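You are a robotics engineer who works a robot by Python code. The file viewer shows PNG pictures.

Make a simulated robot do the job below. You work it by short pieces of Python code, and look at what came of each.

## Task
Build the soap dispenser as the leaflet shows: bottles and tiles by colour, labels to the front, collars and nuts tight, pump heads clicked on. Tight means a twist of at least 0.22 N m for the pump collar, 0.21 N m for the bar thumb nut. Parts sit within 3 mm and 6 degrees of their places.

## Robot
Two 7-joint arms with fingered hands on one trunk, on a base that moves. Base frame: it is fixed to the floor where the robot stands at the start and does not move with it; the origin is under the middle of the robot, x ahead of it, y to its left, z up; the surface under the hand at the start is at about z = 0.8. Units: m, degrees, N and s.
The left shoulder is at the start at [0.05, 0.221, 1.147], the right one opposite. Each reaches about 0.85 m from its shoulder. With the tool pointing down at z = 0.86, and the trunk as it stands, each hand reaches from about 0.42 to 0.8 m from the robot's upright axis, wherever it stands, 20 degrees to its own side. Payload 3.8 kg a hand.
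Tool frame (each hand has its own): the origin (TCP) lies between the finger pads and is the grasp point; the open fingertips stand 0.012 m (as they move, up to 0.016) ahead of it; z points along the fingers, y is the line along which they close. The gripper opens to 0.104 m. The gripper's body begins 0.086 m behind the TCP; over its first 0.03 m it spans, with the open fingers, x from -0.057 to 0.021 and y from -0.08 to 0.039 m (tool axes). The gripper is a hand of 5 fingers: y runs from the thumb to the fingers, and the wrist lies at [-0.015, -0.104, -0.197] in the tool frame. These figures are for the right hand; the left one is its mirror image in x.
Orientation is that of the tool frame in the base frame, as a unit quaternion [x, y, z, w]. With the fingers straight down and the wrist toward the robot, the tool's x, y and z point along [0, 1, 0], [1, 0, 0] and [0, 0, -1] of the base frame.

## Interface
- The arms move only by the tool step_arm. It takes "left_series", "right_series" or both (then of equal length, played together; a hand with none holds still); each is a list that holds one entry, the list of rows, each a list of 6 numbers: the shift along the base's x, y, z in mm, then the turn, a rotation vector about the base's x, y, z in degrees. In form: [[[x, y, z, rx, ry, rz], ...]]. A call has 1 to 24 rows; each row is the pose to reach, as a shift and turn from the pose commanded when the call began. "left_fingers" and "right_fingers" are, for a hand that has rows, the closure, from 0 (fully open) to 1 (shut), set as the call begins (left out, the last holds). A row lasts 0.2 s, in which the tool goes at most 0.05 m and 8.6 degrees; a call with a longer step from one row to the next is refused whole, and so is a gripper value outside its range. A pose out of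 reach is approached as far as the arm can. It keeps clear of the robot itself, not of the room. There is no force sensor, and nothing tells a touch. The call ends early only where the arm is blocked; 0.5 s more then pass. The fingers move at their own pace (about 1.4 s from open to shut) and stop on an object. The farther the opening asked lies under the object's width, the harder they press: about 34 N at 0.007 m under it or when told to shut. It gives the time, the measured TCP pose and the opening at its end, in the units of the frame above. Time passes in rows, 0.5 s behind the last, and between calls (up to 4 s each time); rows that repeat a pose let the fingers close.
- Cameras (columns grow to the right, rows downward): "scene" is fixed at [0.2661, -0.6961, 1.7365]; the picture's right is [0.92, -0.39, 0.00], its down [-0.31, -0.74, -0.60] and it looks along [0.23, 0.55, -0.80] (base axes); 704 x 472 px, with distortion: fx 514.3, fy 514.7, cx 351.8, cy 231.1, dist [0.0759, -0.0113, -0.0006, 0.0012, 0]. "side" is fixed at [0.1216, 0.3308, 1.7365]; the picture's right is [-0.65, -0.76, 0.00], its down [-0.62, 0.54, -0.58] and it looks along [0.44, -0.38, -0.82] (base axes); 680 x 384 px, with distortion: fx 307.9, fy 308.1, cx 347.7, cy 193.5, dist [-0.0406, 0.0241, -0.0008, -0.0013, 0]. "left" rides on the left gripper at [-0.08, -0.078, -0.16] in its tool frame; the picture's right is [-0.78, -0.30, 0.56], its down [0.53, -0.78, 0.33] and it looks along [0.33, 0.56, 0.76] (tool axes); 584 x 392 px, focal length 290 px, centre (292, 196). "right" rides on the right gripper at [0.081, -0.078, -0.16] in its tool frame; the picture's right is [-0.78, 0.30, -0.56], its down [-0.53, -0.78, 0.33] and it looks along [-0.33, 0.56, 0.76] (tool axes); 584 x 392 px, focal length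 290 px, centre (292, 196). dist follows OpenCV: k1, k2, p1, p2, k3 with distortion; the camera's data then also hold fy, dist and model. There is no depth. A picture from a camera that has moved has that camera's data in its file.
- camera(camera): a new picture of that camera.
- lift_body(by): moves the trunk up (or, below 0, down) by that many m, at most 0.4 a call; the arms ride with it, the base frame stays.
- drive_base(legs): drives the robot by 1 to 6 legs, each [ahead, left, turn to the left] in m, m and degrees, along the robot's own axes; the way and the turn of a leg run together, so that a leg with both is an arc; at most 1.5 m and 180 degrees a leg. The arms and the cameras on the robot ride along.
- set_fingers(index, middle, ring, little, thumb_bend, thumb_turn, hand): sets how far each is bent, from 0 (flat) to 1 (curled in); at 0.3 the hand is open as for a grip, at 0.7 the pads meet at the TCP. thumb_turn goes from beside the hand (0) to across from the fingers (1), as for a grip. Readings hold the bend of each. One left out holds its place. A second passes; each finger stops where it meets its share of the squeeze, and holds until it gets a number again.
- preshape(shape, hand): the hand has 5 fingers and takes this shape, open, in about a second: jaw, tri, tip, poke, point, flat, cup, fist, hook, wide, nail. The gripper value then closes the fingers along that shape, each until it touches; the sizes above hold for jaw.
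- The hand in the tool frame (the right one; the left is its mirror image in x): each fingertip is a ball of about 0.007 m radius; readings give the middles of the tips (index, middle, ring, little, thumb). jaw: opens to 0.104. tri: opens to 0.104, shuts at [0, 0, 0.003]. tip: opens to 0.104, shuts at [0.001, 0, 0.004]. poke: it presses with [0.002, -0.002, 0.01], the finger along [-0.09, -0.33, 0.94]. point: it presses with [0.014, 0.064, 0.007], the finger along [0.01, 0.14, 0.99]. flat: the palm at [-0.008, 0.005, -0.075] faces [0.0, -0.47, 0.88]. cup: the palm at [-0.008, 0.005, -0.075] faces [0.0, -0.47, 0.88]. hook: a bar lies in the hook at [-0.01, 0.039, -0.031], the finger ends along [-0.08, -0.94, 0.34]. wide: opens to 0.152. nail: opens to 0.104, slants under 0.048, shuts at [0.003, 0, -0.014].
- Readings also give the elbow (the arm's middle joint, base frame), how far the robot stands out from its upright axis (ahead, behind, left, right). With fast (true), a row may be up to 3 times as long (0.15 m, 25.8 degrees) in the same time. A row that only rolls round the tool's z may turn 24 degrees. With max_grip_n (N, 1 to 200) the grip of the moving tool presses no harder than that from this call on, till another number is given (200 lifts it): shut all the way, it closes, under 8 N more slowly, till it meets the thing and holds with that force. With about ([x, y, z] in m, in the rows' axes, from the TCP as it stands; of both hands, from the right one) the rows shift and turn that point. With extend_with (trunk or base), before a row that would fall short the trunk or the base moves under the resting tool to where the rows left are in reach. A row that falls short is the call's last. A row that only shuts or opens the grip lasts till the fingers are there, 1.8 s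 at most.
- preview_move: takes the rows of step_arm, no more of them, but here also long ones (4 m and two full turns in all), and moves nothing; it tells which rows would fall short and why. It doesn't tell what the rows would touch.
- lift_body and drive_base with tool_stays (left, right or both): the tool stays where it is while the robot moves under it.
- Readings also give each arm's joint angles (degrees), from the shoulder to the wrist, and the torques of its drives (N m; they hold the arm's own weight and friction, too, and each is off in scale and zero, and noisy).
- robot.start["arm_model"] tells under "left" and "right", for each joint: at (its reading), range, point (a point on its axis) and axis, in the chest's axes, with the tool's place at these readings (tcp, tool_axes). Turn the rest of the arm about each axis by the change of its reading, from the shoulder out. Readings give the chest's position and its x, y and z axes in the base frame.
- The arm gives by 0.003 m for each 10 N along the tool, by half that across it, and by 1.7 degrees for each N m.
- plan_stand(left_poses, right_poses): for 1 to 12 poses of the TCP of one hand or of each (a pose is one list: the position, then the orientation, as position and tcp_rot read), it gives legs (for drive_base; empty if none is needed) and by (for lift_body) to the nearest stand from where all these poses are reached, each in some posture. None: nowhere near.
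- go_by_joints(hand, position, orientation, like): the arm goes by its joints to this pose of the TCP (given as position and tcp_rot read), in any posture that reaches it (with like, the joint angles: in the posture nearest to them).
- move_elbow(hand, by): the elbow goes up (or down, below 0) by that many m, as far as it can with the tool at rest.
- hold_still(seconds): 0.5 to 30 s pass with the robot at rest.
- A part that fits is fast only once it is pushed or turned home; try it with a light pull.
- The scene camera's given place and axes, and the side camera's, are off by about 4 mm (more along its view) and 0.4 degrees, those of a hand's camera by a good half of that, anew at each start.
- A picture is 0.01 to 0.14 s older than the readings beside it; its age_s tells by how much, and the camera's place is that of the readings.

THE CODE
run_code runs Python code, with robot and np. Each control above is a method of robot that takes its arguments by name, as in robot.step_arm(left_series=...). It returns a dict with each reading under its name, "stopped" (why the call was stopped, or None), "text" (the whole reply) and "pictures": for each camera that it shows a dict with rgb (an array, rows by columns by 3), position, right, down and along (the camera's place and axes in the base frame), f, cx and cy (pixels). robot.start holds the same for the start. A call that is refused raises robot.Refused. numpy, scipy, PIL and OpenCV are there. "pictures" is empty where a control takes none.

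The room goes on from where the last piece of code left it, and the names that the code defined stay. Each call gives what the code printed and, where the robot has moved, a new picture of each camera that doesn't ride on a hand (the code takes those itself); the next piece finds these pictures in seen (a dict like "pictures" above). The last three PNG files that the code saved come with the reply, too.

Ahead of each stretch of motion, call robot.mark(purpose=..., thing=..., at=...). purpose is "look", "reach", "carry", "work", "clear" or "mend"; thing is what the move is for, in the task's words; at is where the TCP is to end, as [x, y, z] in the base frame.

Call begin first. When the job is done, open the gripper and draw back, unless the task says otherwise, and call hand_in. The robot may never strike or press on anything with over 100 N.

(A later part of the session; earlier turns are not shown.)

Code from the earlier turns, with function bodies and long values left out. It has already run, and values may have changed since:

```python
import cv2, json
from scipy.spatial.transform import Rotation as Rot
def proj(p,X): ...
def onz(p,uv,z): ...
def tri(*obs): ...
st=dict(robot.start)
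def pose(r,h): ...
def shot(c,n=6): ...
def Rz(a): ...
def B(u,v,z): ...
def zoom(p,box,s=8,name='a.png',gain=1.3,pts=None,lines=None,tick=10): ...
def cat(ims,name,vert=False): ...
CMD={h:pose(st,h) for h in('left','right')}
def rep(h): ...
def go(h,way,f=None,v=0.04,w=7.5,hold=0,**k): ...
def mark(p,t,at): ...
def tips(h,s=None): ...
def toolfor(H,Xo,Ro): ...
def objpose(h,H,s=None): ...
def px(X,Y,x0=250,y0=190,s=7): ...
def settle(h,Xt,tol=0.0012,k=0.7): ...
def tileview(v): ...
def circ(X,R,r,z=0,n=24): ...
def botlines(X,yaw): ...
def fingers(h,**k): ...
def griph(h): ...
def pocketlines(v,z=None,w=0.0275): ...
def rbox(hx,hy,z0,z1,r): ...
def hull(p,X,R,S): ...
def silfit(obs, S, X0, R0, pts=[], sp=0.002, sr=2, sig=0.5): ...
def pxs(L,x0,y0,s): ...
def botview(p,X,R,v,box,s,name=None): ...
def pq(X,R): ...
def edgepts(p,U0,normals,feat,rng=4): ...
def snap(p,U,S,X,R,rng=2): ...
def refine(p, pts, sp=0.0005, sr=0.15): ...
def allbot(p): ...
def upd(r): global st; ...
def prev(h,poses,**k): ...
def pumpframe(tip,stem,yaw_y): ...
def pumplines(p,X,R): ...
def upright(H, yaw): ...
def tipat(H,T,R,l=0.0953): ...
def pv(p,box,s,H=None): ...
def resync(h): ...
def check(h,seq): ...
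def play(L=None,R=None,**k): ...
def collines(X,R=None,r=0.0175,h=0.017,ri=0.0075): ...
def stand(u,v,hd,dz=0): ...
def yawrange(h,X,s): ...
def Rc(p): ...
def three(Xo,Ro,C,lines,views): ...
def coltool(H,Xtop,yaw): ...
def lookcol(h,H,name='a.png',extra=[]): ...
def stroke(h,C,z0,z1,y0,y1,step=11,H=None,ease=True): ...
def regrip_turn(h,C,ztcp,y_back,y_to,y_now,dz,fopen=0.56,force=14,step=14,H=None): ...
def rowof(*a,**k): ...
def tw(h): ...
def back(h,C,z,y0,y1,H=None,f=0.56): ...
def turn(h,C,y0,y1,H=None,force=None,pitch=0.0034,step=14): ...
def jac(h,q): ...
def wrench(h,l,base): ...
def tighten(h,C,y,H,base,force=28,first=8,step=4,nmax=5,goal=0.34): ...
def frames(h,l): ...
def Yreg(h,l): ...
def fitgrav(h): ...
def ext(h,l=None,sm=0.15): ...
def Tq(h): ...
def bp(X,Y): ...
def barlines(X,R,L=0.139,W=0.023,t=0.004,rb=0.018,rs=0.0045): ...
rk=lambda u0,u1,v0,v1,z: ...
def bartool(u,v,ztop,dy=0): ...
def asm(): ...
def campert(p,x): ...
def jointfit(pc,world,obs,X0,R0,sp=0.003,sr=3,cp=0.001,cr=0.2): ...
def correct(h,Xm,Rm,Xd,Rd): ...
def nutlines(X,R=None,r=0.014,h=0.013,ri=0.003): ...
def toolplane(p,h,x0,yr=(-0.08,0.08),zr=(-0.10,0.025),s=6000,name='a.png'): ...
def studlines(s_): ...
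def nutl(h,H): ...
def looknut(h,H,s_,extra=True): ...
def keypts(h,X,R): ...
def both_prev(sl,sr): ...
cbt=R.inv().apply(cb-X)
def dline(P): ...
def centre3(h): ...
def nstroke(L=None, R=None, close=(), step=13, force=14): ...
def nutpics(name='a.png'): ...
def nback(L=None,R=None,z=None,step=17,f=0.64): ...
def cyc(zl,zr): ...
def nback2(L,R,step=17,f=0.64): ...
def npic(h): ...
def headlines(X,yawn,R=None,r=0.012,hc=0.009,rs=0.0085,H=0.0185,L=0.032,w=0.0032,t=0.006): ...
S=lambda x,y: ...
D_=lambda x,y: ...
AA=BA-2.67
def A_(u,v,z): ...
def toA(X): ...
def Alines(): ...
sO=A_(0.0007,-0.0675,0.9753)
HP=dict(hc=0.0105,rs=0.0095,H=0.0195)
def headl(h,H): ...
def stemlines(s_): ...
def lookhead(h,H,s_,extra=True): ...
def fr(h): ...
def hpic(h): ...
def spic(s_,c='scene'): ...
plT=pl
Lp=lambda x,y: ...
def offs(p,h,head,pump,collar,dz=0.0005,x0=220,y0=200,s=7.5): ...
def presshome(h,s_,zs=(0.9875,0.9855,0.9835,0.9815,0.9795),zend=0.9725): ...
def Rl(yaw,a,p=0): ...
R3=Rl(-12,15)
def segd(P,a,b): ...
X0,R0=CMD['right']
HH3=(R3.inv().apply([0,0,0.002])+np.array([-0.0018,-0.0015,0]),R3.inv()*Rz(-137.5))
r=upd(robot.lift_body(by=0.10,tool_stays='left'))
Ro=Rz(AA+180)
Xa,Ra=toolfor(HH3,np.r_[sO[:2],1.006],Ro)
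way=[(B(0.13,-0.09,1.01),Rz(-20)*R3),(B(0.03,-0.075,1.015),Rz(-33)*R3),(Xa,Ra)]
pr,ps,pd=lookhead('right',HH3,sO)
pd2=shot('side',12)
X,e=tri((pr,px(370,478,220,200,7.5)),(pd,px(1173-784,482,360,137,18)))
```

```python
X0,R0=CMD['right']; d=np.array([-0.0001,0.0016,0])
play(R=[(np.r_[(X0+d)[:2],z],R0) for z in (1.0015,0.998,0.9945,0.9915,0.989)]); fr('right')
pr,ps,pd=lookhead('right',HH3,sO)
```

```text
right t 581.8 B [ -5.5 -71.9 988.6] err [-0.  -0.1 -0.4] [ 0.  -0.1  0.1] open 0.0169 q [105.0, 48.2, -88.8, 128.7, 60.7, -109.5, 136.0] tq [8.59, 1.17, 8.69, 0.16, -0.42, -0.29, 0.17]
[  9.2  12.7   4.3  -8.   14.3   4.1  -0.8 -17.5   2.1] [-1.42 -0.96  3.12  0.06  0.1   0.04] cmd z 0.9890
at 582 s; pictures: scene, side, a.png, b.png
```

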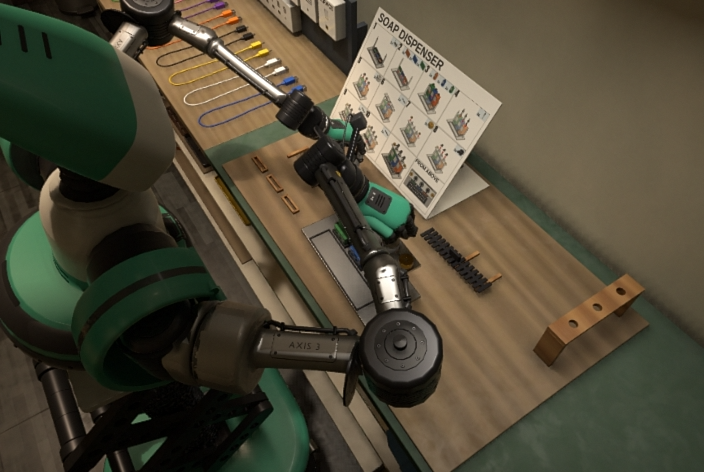

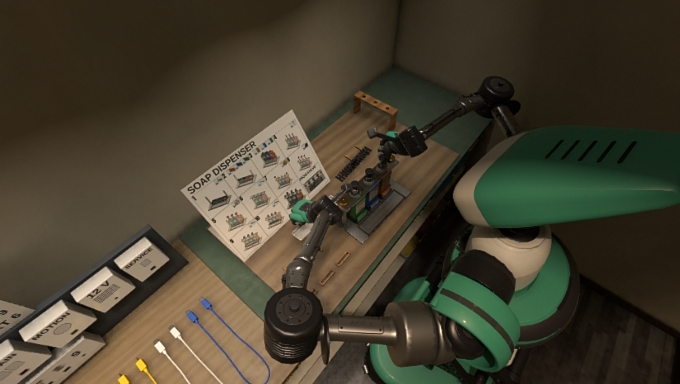

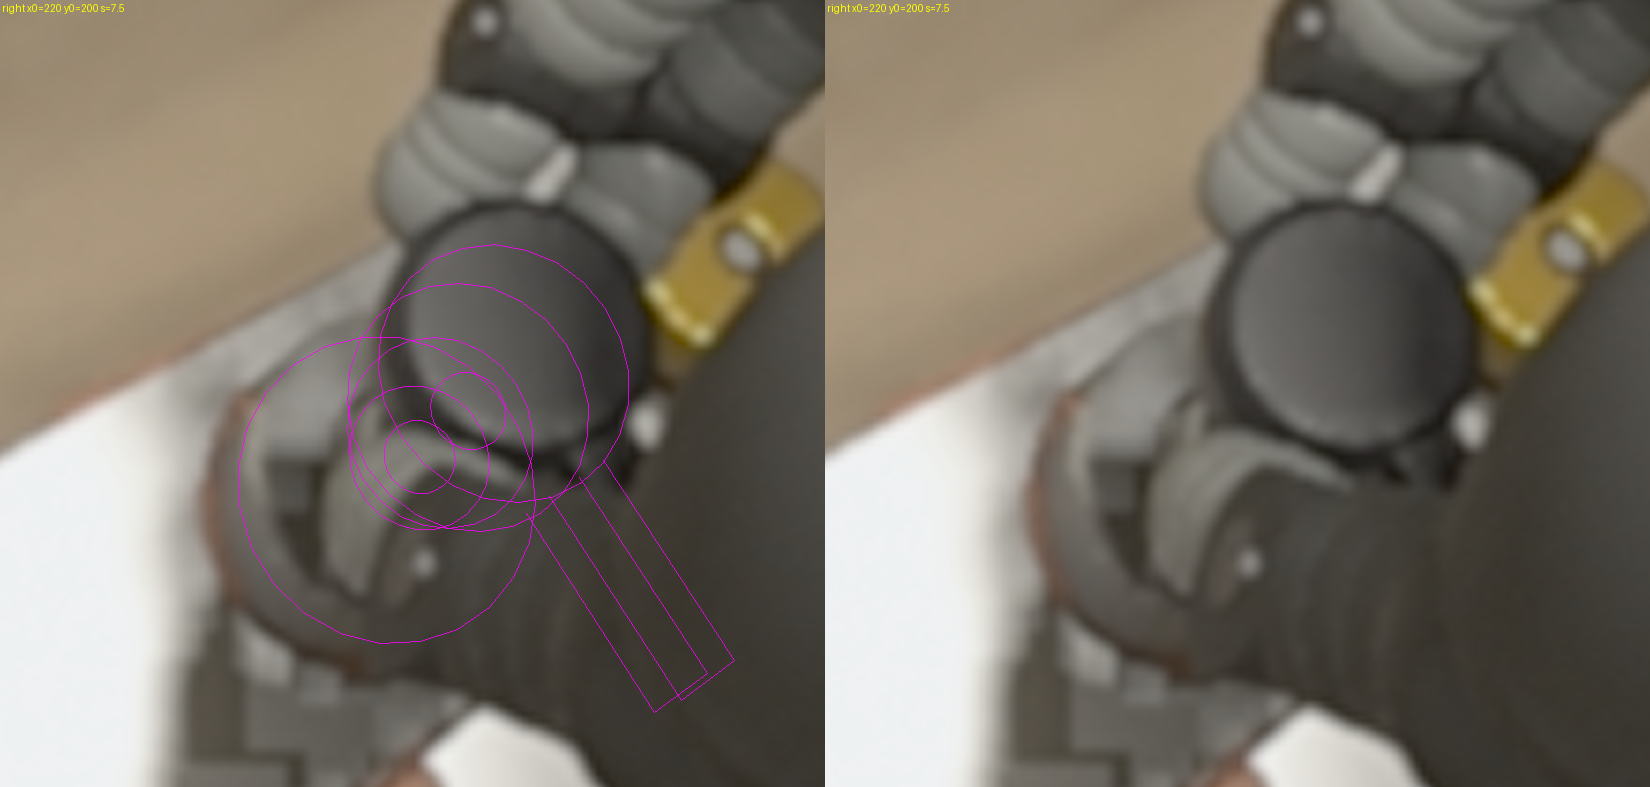

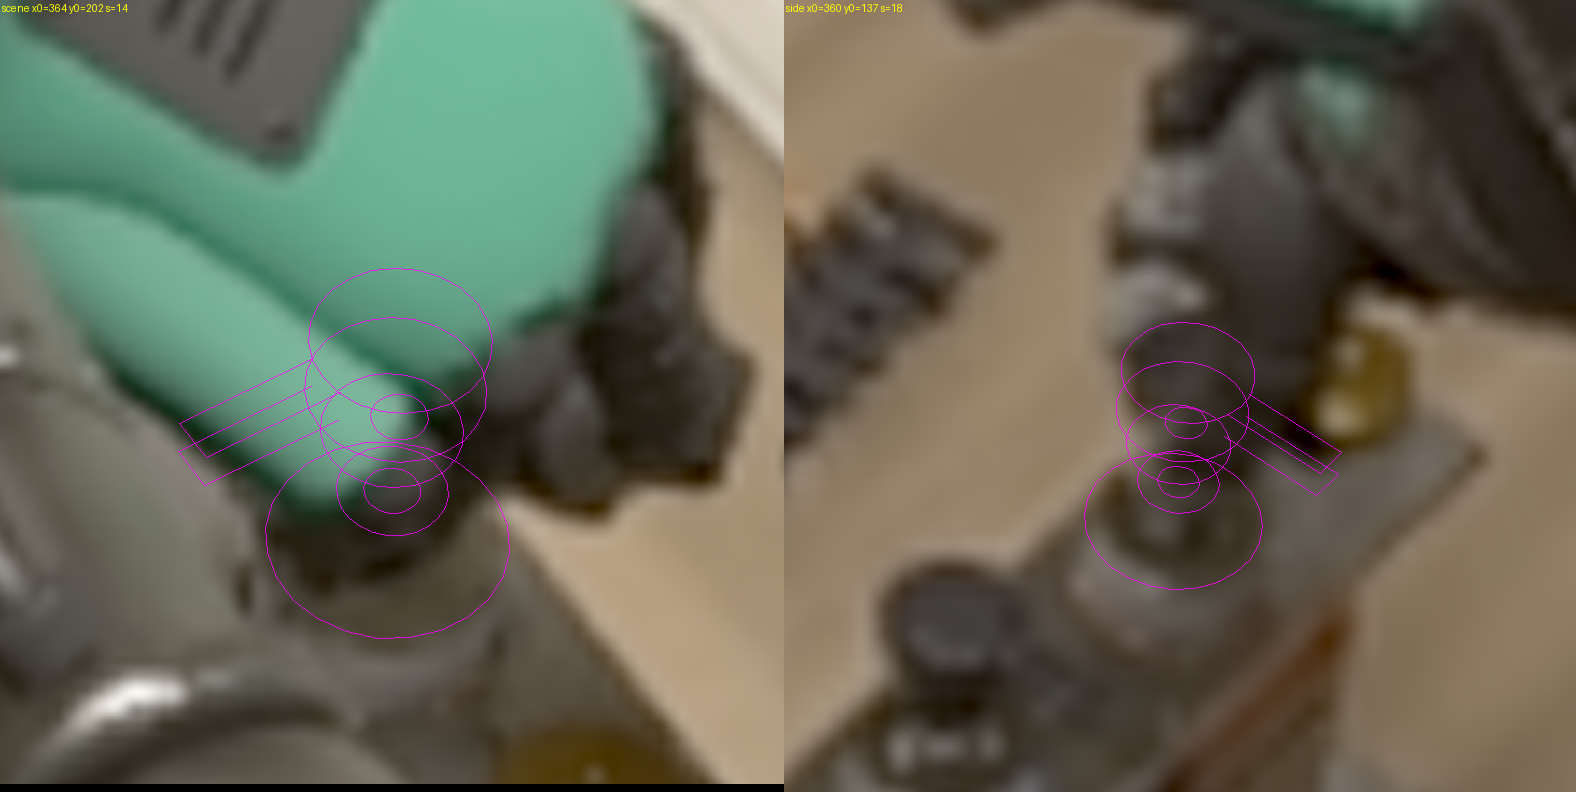

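```python
X0,R0=CMD['right']; b0=zoom(pr,(235,215,325,300),9,None,gain=2.0)
play(R=[(np.r_[X0[:2],z],R0) for z in (0.9875,0.9858)]); fr('right')
pr=shot('right',5); cat([b0,zoom(pr,(235,215,325,300),9,None,gain=2.0)],'a.png')
pd2=shot('side',12); cat([zoom(pd,(368,142,402,176),22,None,gain=1.9),zoom(pd2,(368,142,402,176),22,None,gain=1.9)],'b.png')
```

```text
right t 582.7 B [ -5.6 -73.3 985.8] err [ 0.2 -1.5  0. ] [ 0.1 -0.2  0.1] open 0.0163 q [107.8, 48.1, -92.6, 128.6, 61.5, -107.4, 137.3] tq [7.77, 0.55, 7.03, -0.32, -0.1, -0.29, 0.08]
[ 10.   10.9   4.2  -8.9  13.    3.1  -0.4 -18.1   3.9] [-0.62 -1.23 -0.48  0.    0.14  0.04] cmd z 0.9858
at 583 s; pictures: scene, side, a.png, b.png
```

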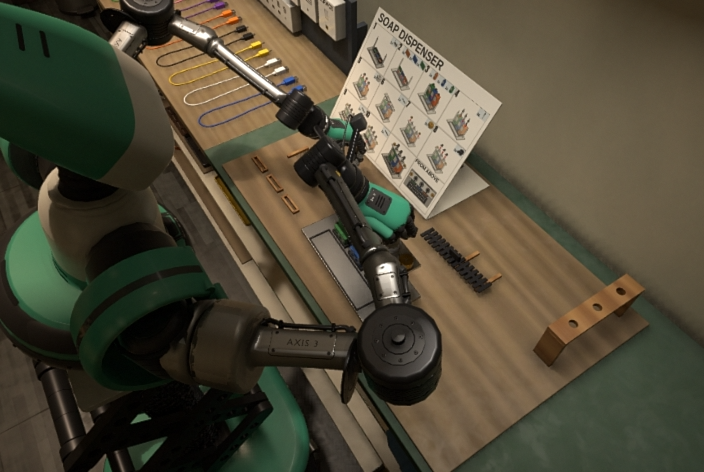

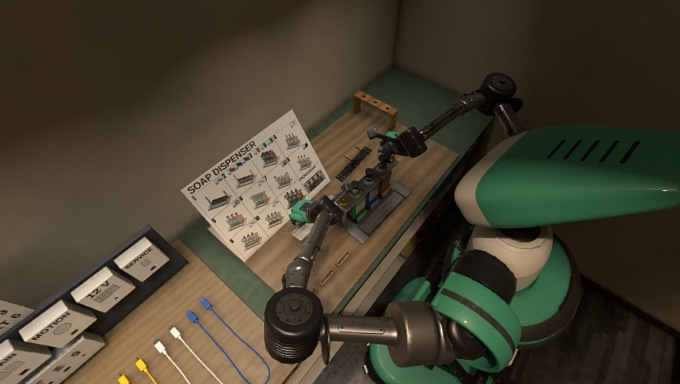

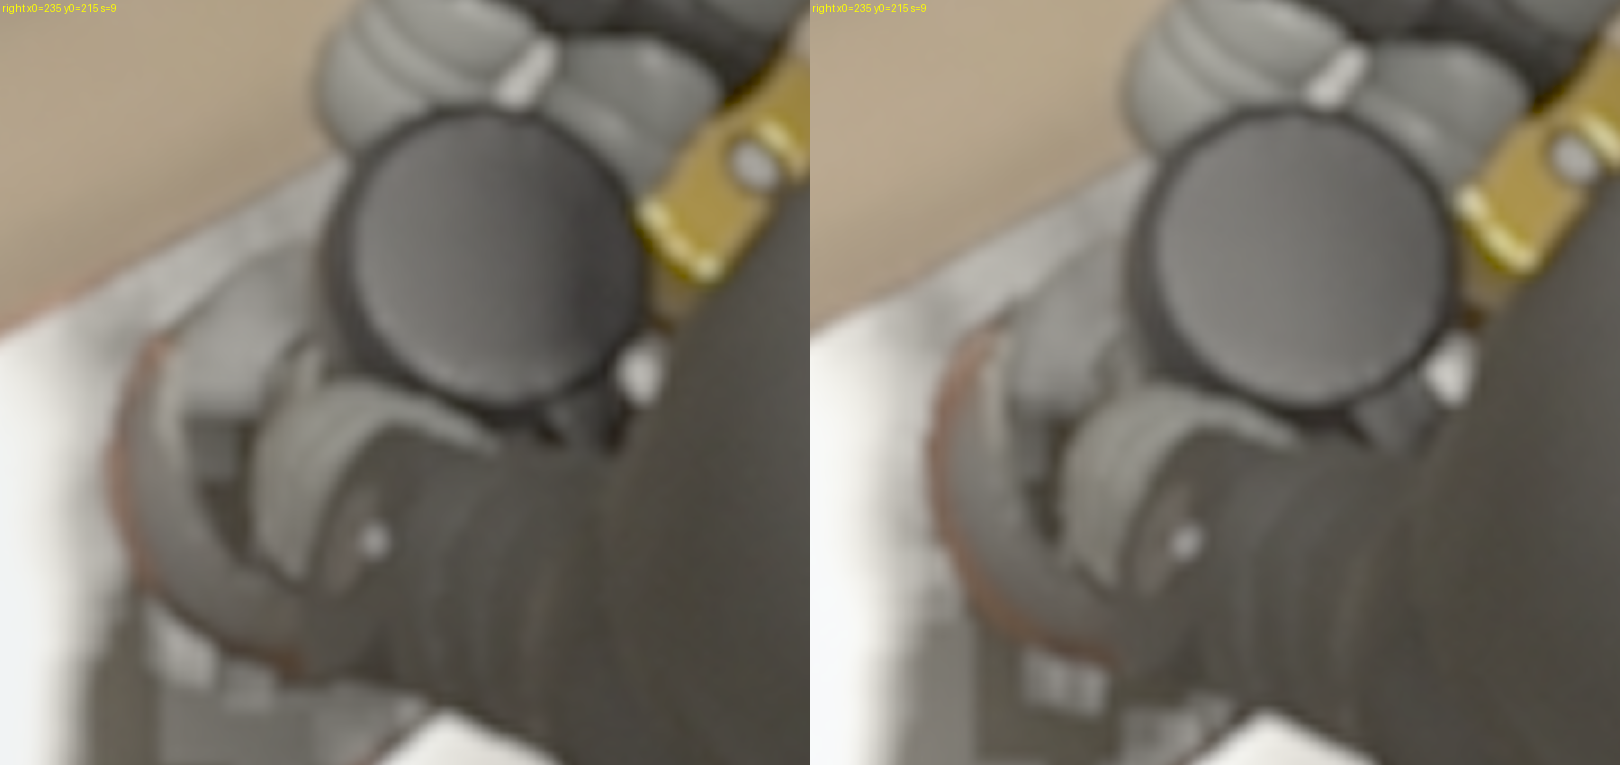

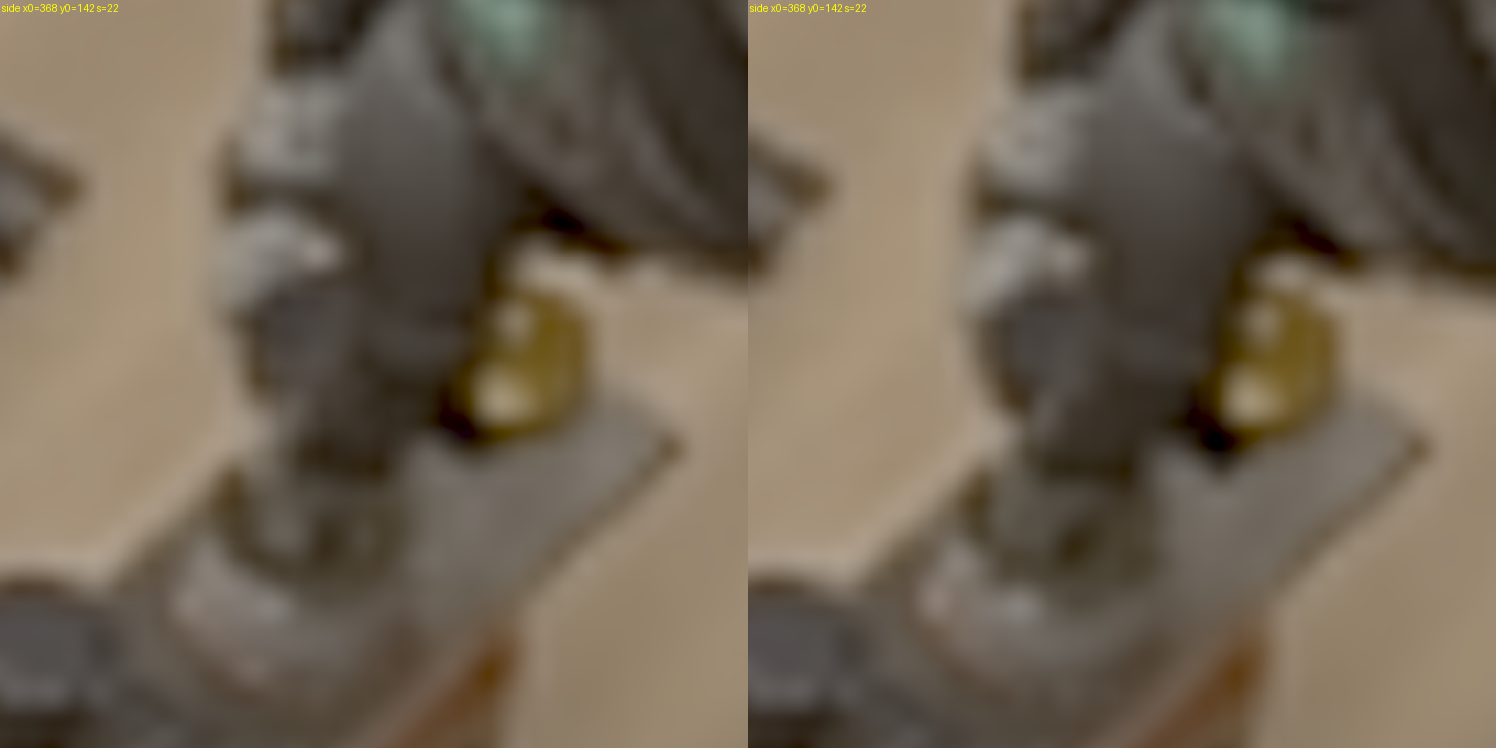

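```python
X0,R0=CMD['right']; X0=X0+[-0.0002,0.0009,0]
mark('work','pump head',np.r_[sO[:2],0.981])
pics=[hpic('right')]
play(R=[(np.r_[X0[:2],z],R0) for z in (0.985,0.9835,0.9815,0.9795,0.9775)],rf=1.0,max_grip_n=26); fr('right'); pics.append(hpic('right'))
pd2=shot('side',12); zoom(pd2,(362,142,402,182),20,'b.png',gain=1.9,lines=headlines(np.r_[sO[:2],0.985],AA+180,**HP))
cat(pics,'a.png')
```

```text
right t 584.2 B [ -6.  -69.2 979.9] err [-0.7  1.6  2.4] [ 0.1 -0.2  0.2] open 0.0115 q [107.0, 47.7, -93.1, 128.6, 60.5, -107.1, 137.9] tq [6.14, 0.65, 5.41, 0.59, 0.32, -0.24, 0.02]
[  8.    6.2   1.8 -14.3  10.6   2.9   0.9 -10.    1. ] [-0.99 -1.51 -5.47 -0.   -0.07  0.07] cmd z 0.9775
at 584 s; pictures: scene, side, b.png, a.png
```

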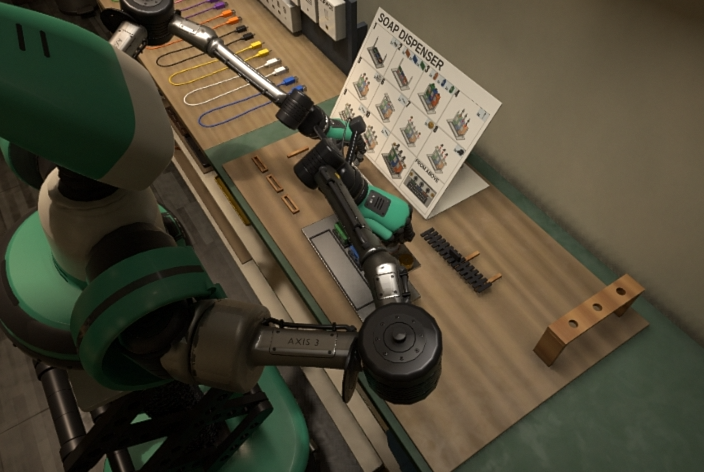

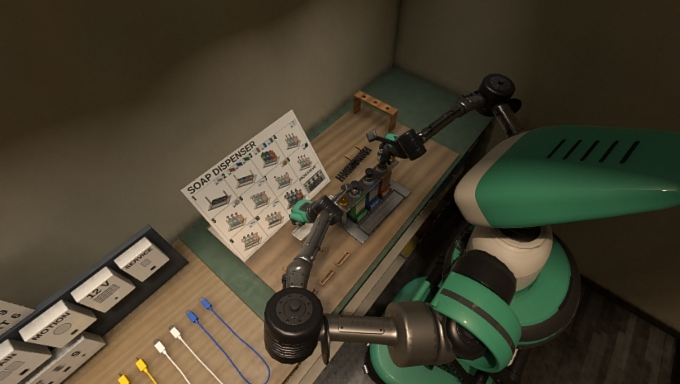

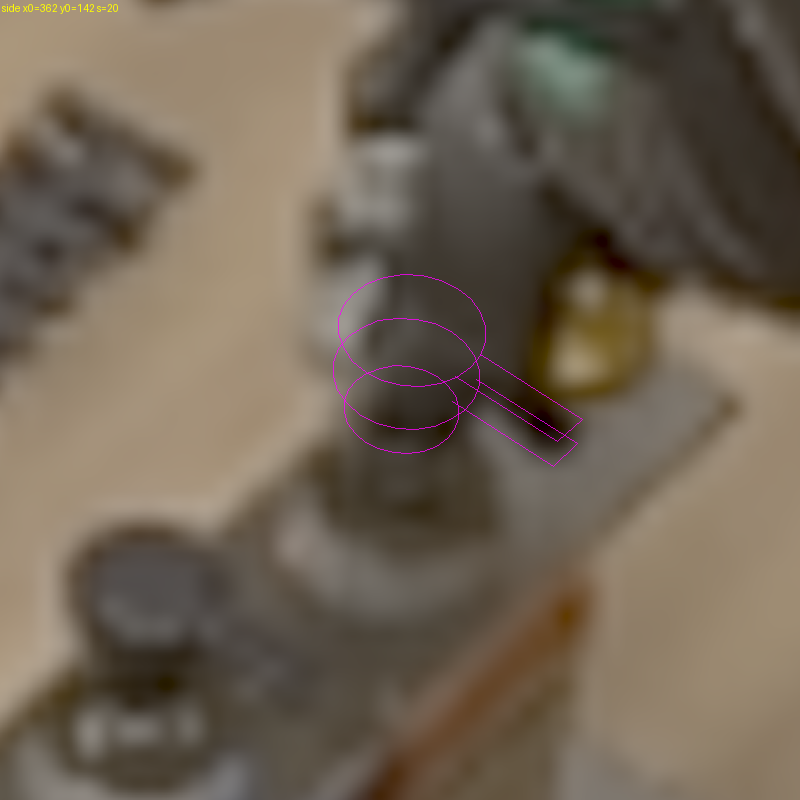

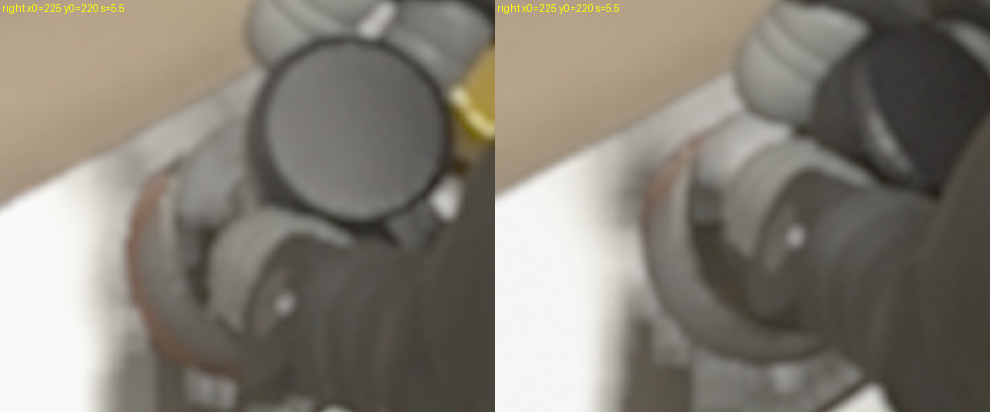

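```python
pr=shot('right',8); ps=shot('scene',10); pl=shot('left',4)
T_=tips('right')
cat([zoom(pr,(235,200,335,300),8,None,gain=2.3),zoom(pr,(235,200,335,300),8,None,gain=2.3,lines=stemlines(sO),pts=T_[[0,1,4]])],'a.png')
uv=proj(ps,sO); cat([zoom(ps,(int(uv[0])-25,int(uv[1])-25,int(uv[0])+25,int(uv[1])+25),16,None,gain=2.2,lines=stemlines(sO),pts=T_[[0,1,4]]),zoom(pd2,(362,142,402,182),20,None,gain=2.4,pts=T_[[0,1,4]])],'b.png')
print(np.round([toA(t)*1000 for t in T_],1), np.round(toA(sO)*1000,1))
```

```text
[[  12.8  -63.8  980.3]
 [  -1.9  -79.8  973.4]
 [ -33.5  -84.1 1036.8]
 [ -45.4  -90.5 1039. ]
 [  -2.4  -54.8  979.2]] [  0.7 -67.5 975.3]
at 584 s; pictures: a.png, b.png
```

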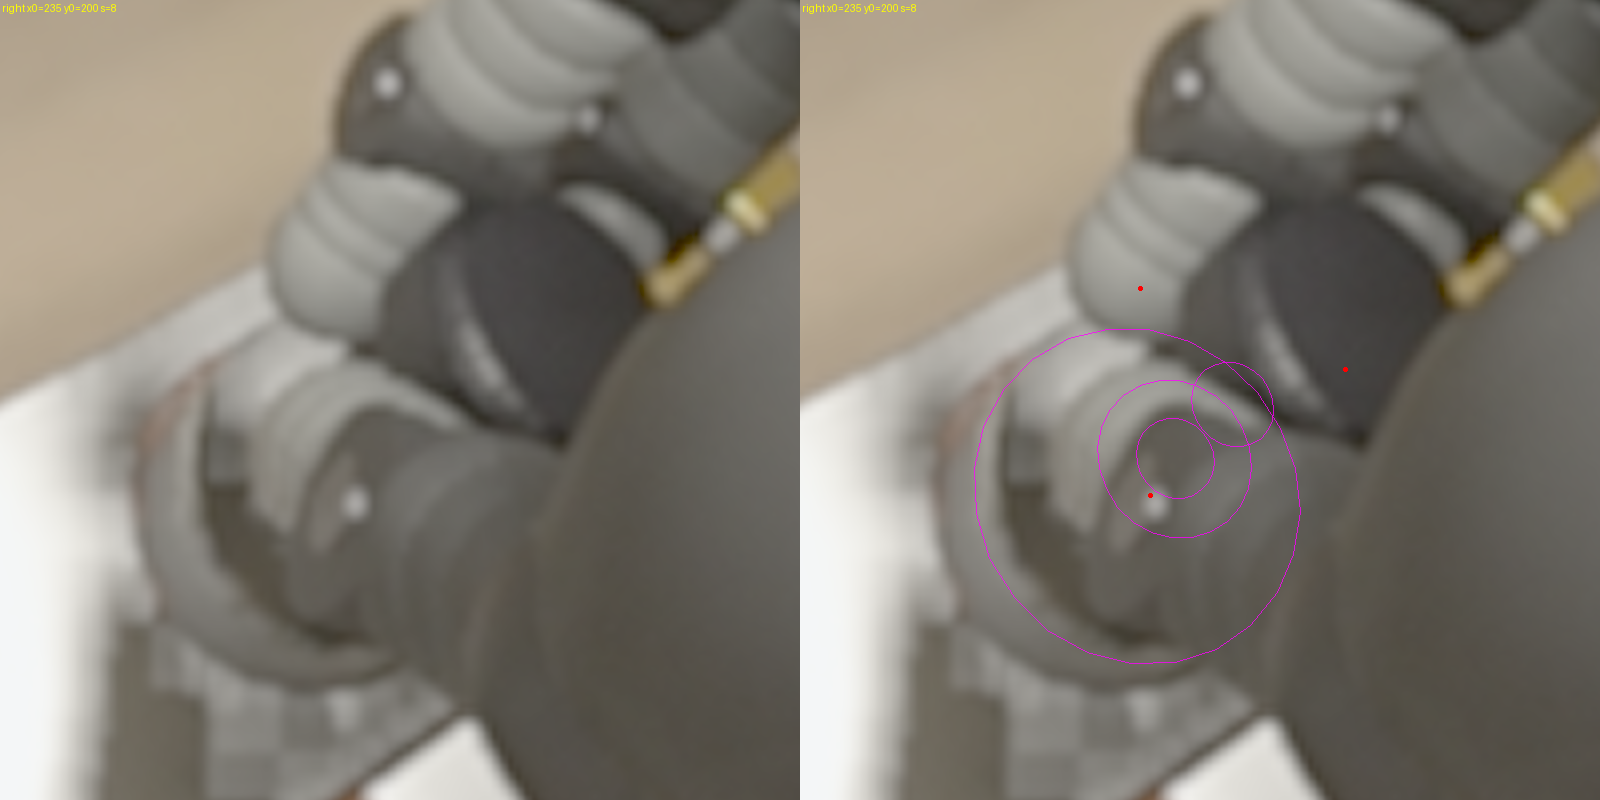

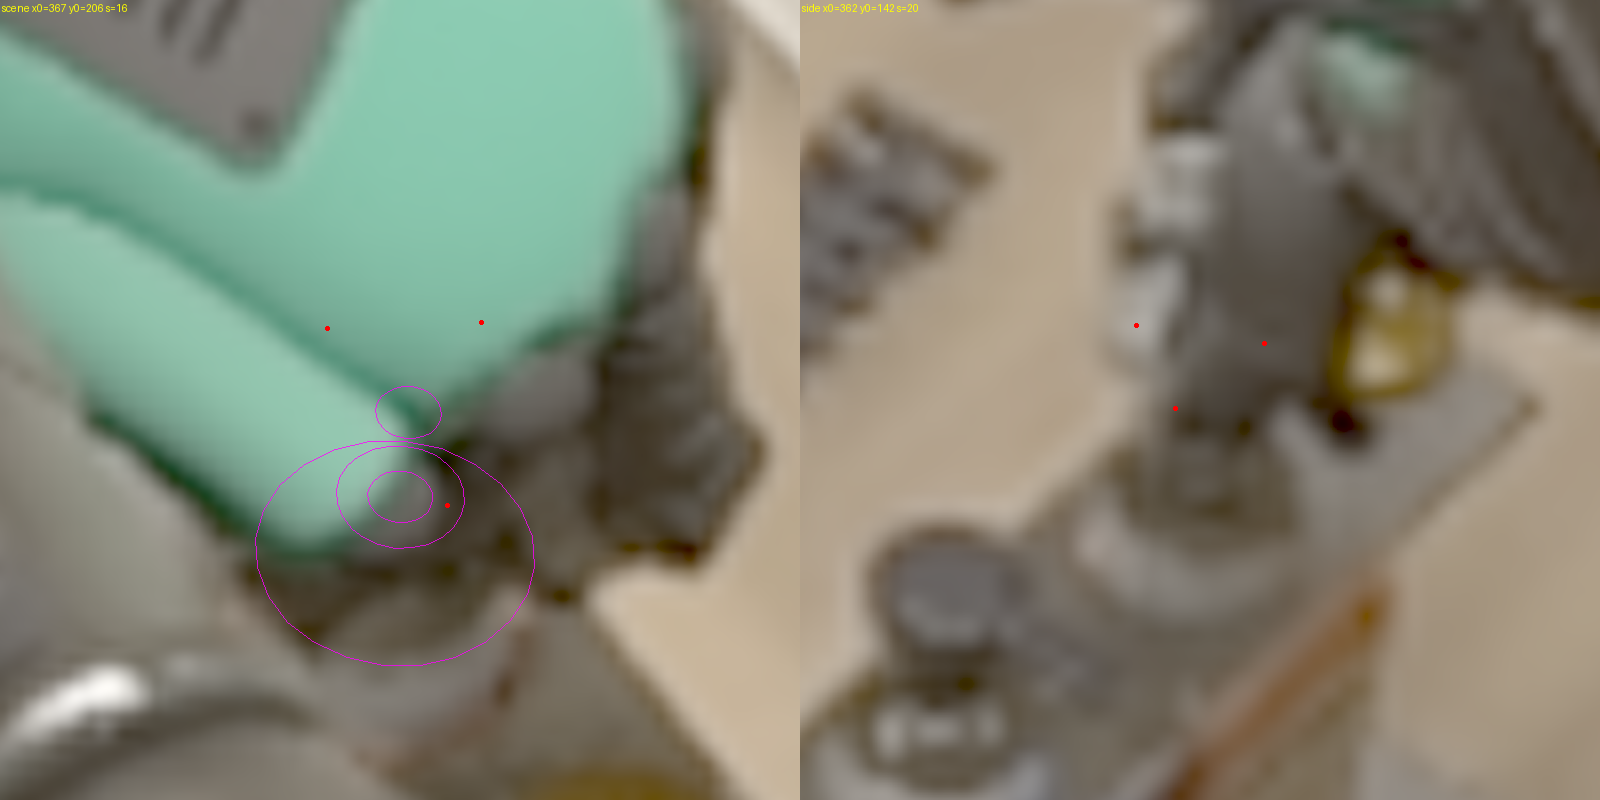

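```python
def head3d(Xfoot,R,H=0.0215):
    Xt=Xfoot+R.apply([0,0,H])
    out=[circ(Xt,R,0.0108),circ(Xt,R,0.012,-0.0015),circ(Xt,R,0.012,-0.004),circ(Xt,R,0.011,-0.012),circ(Xt,R,0.007,-H)]
    out.append([Xt+R.apply(p) for p in ([0.011,0.0032,-0.003],[0.032,0.0032,-0.003],[0.032,-0.0032,-0.003],[0.011,-0.0032,-0.003])])
    return out
for z in (0.990,0.994): print(z,np.round(toA(onz(pr,px(568,308,235,200,8),z))*1000,1))
zoom(pr,(270,212,330,272),14,'a.png',gain=2.8)
# check model on the seated blue and green heads in an earlier vertical view
zoom(plT,(270,225,335,280),14,'b.png',gain=2.6,lines=head3d(onz(plT,px(133,175,270,220,5.5),0.989)-[0,0,0.0215],Rz(AA+180)))
```

```text
0.99 [  0.3 -75.7 990. ]
0.994 [ -0.1 -73.3 994. ]
at 584 s; pictures: a.png, b.png
```

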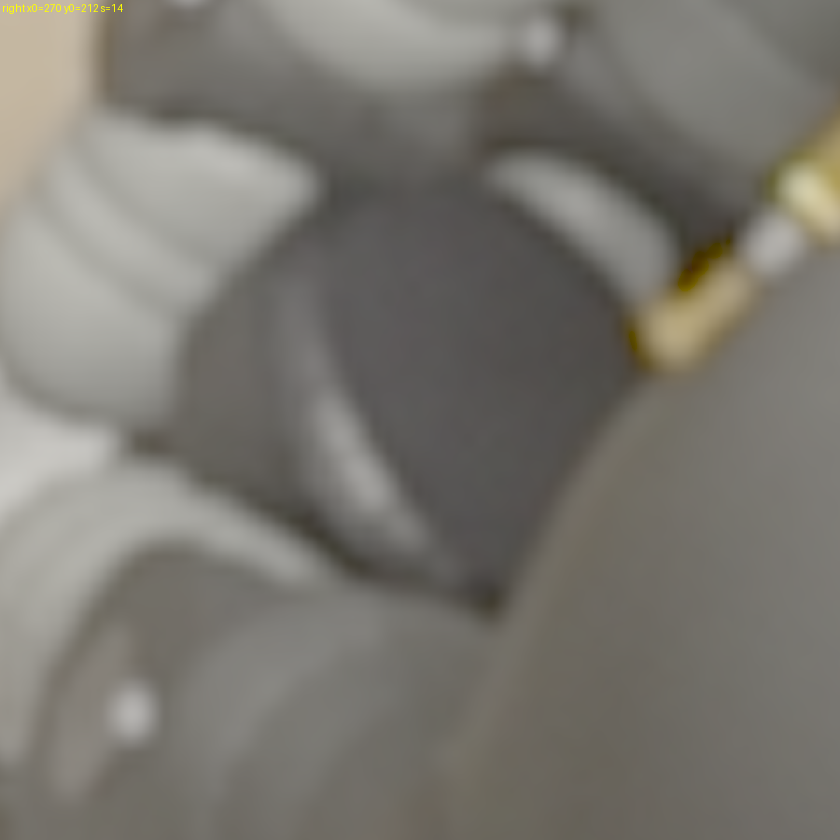

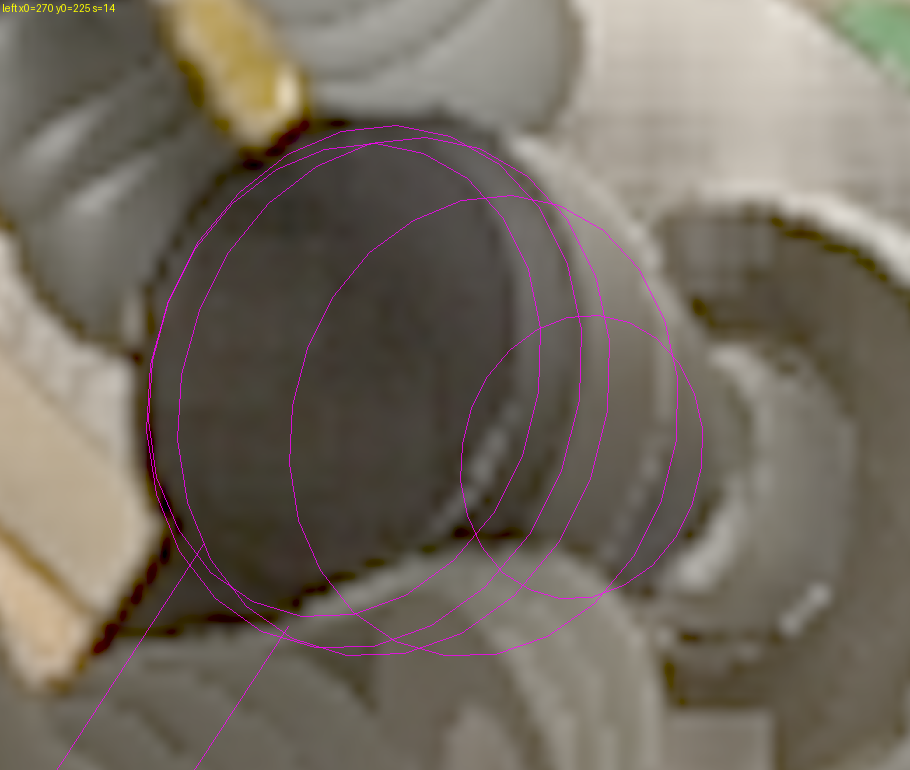

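```python
from scipy.optimize import least_squares
Pz=lambda x,y:px(x,y,270,212,14)
toppts=np.array([Pz(*c) for c in ((318,260),(325,330),(350,410),(395,490),(450,555),(345,200))])   # inner edge of rounded rim
silpts=np.array([Pz(*c) for c in ((430,180),(490,188),(560,245),(625,320),(270,300),(280,420),(320,520),(380,572))])  # cap silhouette
def pose_of(x): 
    R=Rz(AA)*Rot.from_rotvec(np.radians([x[3],x[4],0]))*Rz(180+x[5]); return A_(x[0]/1000,x[1]/1000,x[2]/1000),R
def dpoly(q,P): 
    a=P[:-1];b=P[1:];t=np.clip(((q-a)*(b-a)).sum(1)/((b-a)**2).sum(1),0,1); return np.linalg.norm(q-a-t[:,None]*(b-a),axis=1).min()
def res(x):
    Xt,R=pose_of(x)
    top=proj(pr,np.array(circ(Xt,R,0.0105,0,60)))
    hull=np.vstack([proj(pr,np.array(circ(Xt,R,0.012,z,60))) for z in (-0.0015,-0.004)]).astype(np.float32); hull=cv2.convexHull(hull)[:,0]; hull=np.vstack([hull,hull[:1]])
    r=[dpoly(q,top)/0.7 for q in toppts]+[dpoly(q,hull)/0.7 for q in silpts]
    r+=list((proj(pd2,Xt+R.apply([0.031,0,-0.005]))-px(548,424,362,142,20))/0.4)
    neck=toA(Xt+R.apply([0,0,-0.016]))*1000; r+=[(neck[0]-0.3)/1.5,(neck[1]+67.2)/1.5,(neck[2]-977.5)/3,x[5]/10]
    return r
f_=least_squares(res,[0,-74,992,20,0,0],diff_step=None,x_scale=[1,1,1,3,3,3]); print(f_.x.round(1),f_.cost)
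Xt,Rh=pose_of(f_.x); foot=Xt+Rh.apply([0,0,-0.0215]); print(toA(foot)*1000)
cat([zoom(pr,(270,212,330,272),13,None,gain=2.8,lines=head3d(foot,Rh)),zoom(pd2,(362,142,402,182),19.5,None,gain=2.4,lines=head3d(foot,Rh))],'a.png')
```

```text
[  0.2 -73.5 993.   20.9  -5.1 -13.8] 12.889735800216226
[  2.0708 -65.8313 972.9761]
at 584 s; pictures: a.png
```

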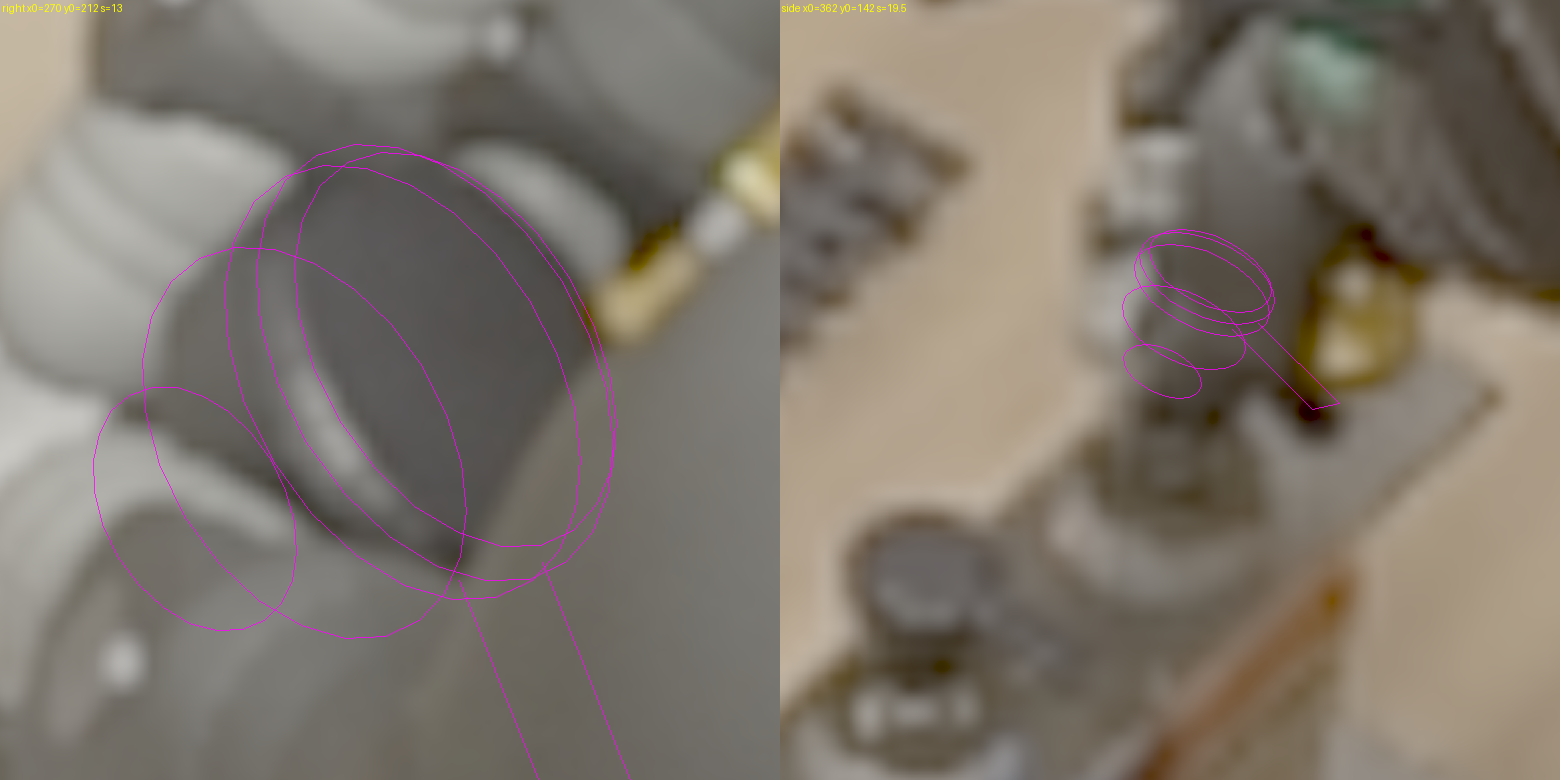

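```python
mark('mend','pump head',np.r_[sO[:2],0.978])
Xm,Rm=pose(st,'right'); Xc_,Rc_=CMD['right']
Xs=np.r_[(Xm[:2]+Xc_[:2])/2,Xm[2]]
HH3=(Rc_.inv().apply(Xt-Xm),Rc_.inv()*Rh)
D=Rz(AA+180-2)*Rh.inv(); P=foot+(Xs-Xm); Pd=A_(0.0012,-0.067,0.9742)+(Xs-Xm)
rows=[(Xs,Rc_)]
for t in (0.2,0.45,0.7,0.9,1.0):
    Dt=Rot.from_rotvec(D.as_rotvec()*t); rows.append((P+(Pd-P)*t+Dt.apply(Xs-P),Dt*Rc_))
print(np.degrees(D.magnitude()),toA(rows[-1][0]), [np.round(toA(rows[-1][0]+rows[-1][1].apply(p))*1000) for p in ([0,-0.045,-0.055],[-0.015,-0.104,-0.197],cbt)])
prev('right',rows+[(rows[-1][0]-[0,0,0.012],rows[-1][1])])
play(R=rows); fr('right')
pr=shot('right',8); pd2=shot('side',12); ps=shot('scene',8)
def show3(H):
    Xo,Ro=objpose('right',H); L_=head3d(Xo+Ro.apply([0,0,-0.0215]),Ro)+stemlines(sO)
    cat([zoom(pr,(235,200,335,300),8,None,gain=2.3),zoom(pr,(235,200,335,300),8,None,gain=2.3,lines=L_)],'a.png')
    uv=proj(ps,sO); cat([zoom(ps,(int(uv[0])-25,int(uv[1])-25,int(uv[0])+25,int(uv[1])+25),16,None,gain=2.2,lines=L_),zoom(pd2,(362,142,402,182),20,None,gain=2.4,lines=L_)],'b.png')
show3(HH3)
```

```text
24.534941662333335 [ 0.0015 -0.0631  0.9798] [array([ -41.,  -25., 1022.]), array([-117.,   26., 1146.]), array([ -36.,   89., 1126.])]
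every row is in reach
right t 586.0 B [ -6.3 -72.3 981.1] err [ 1.3 -3.4  1.3] [ 0.2 -0.2  0.1] open 0.0 q [126.8, 34.7, -113.9, 125.7, 66.3, -105.1, 128.2] tq [7.29, -1.62, 8.76, 1.64, 0.33, 1.58, 0.33]
[ 9.1 -1.3  2.  -9.7  2.   2.8  1.4  8.9 -5.7] [-6.32  6.81 -1.51  0.31 -0.08  0.2 ] cmd z 0.9798
at 586 s; pictures: scene, side, a.png, b.png
```

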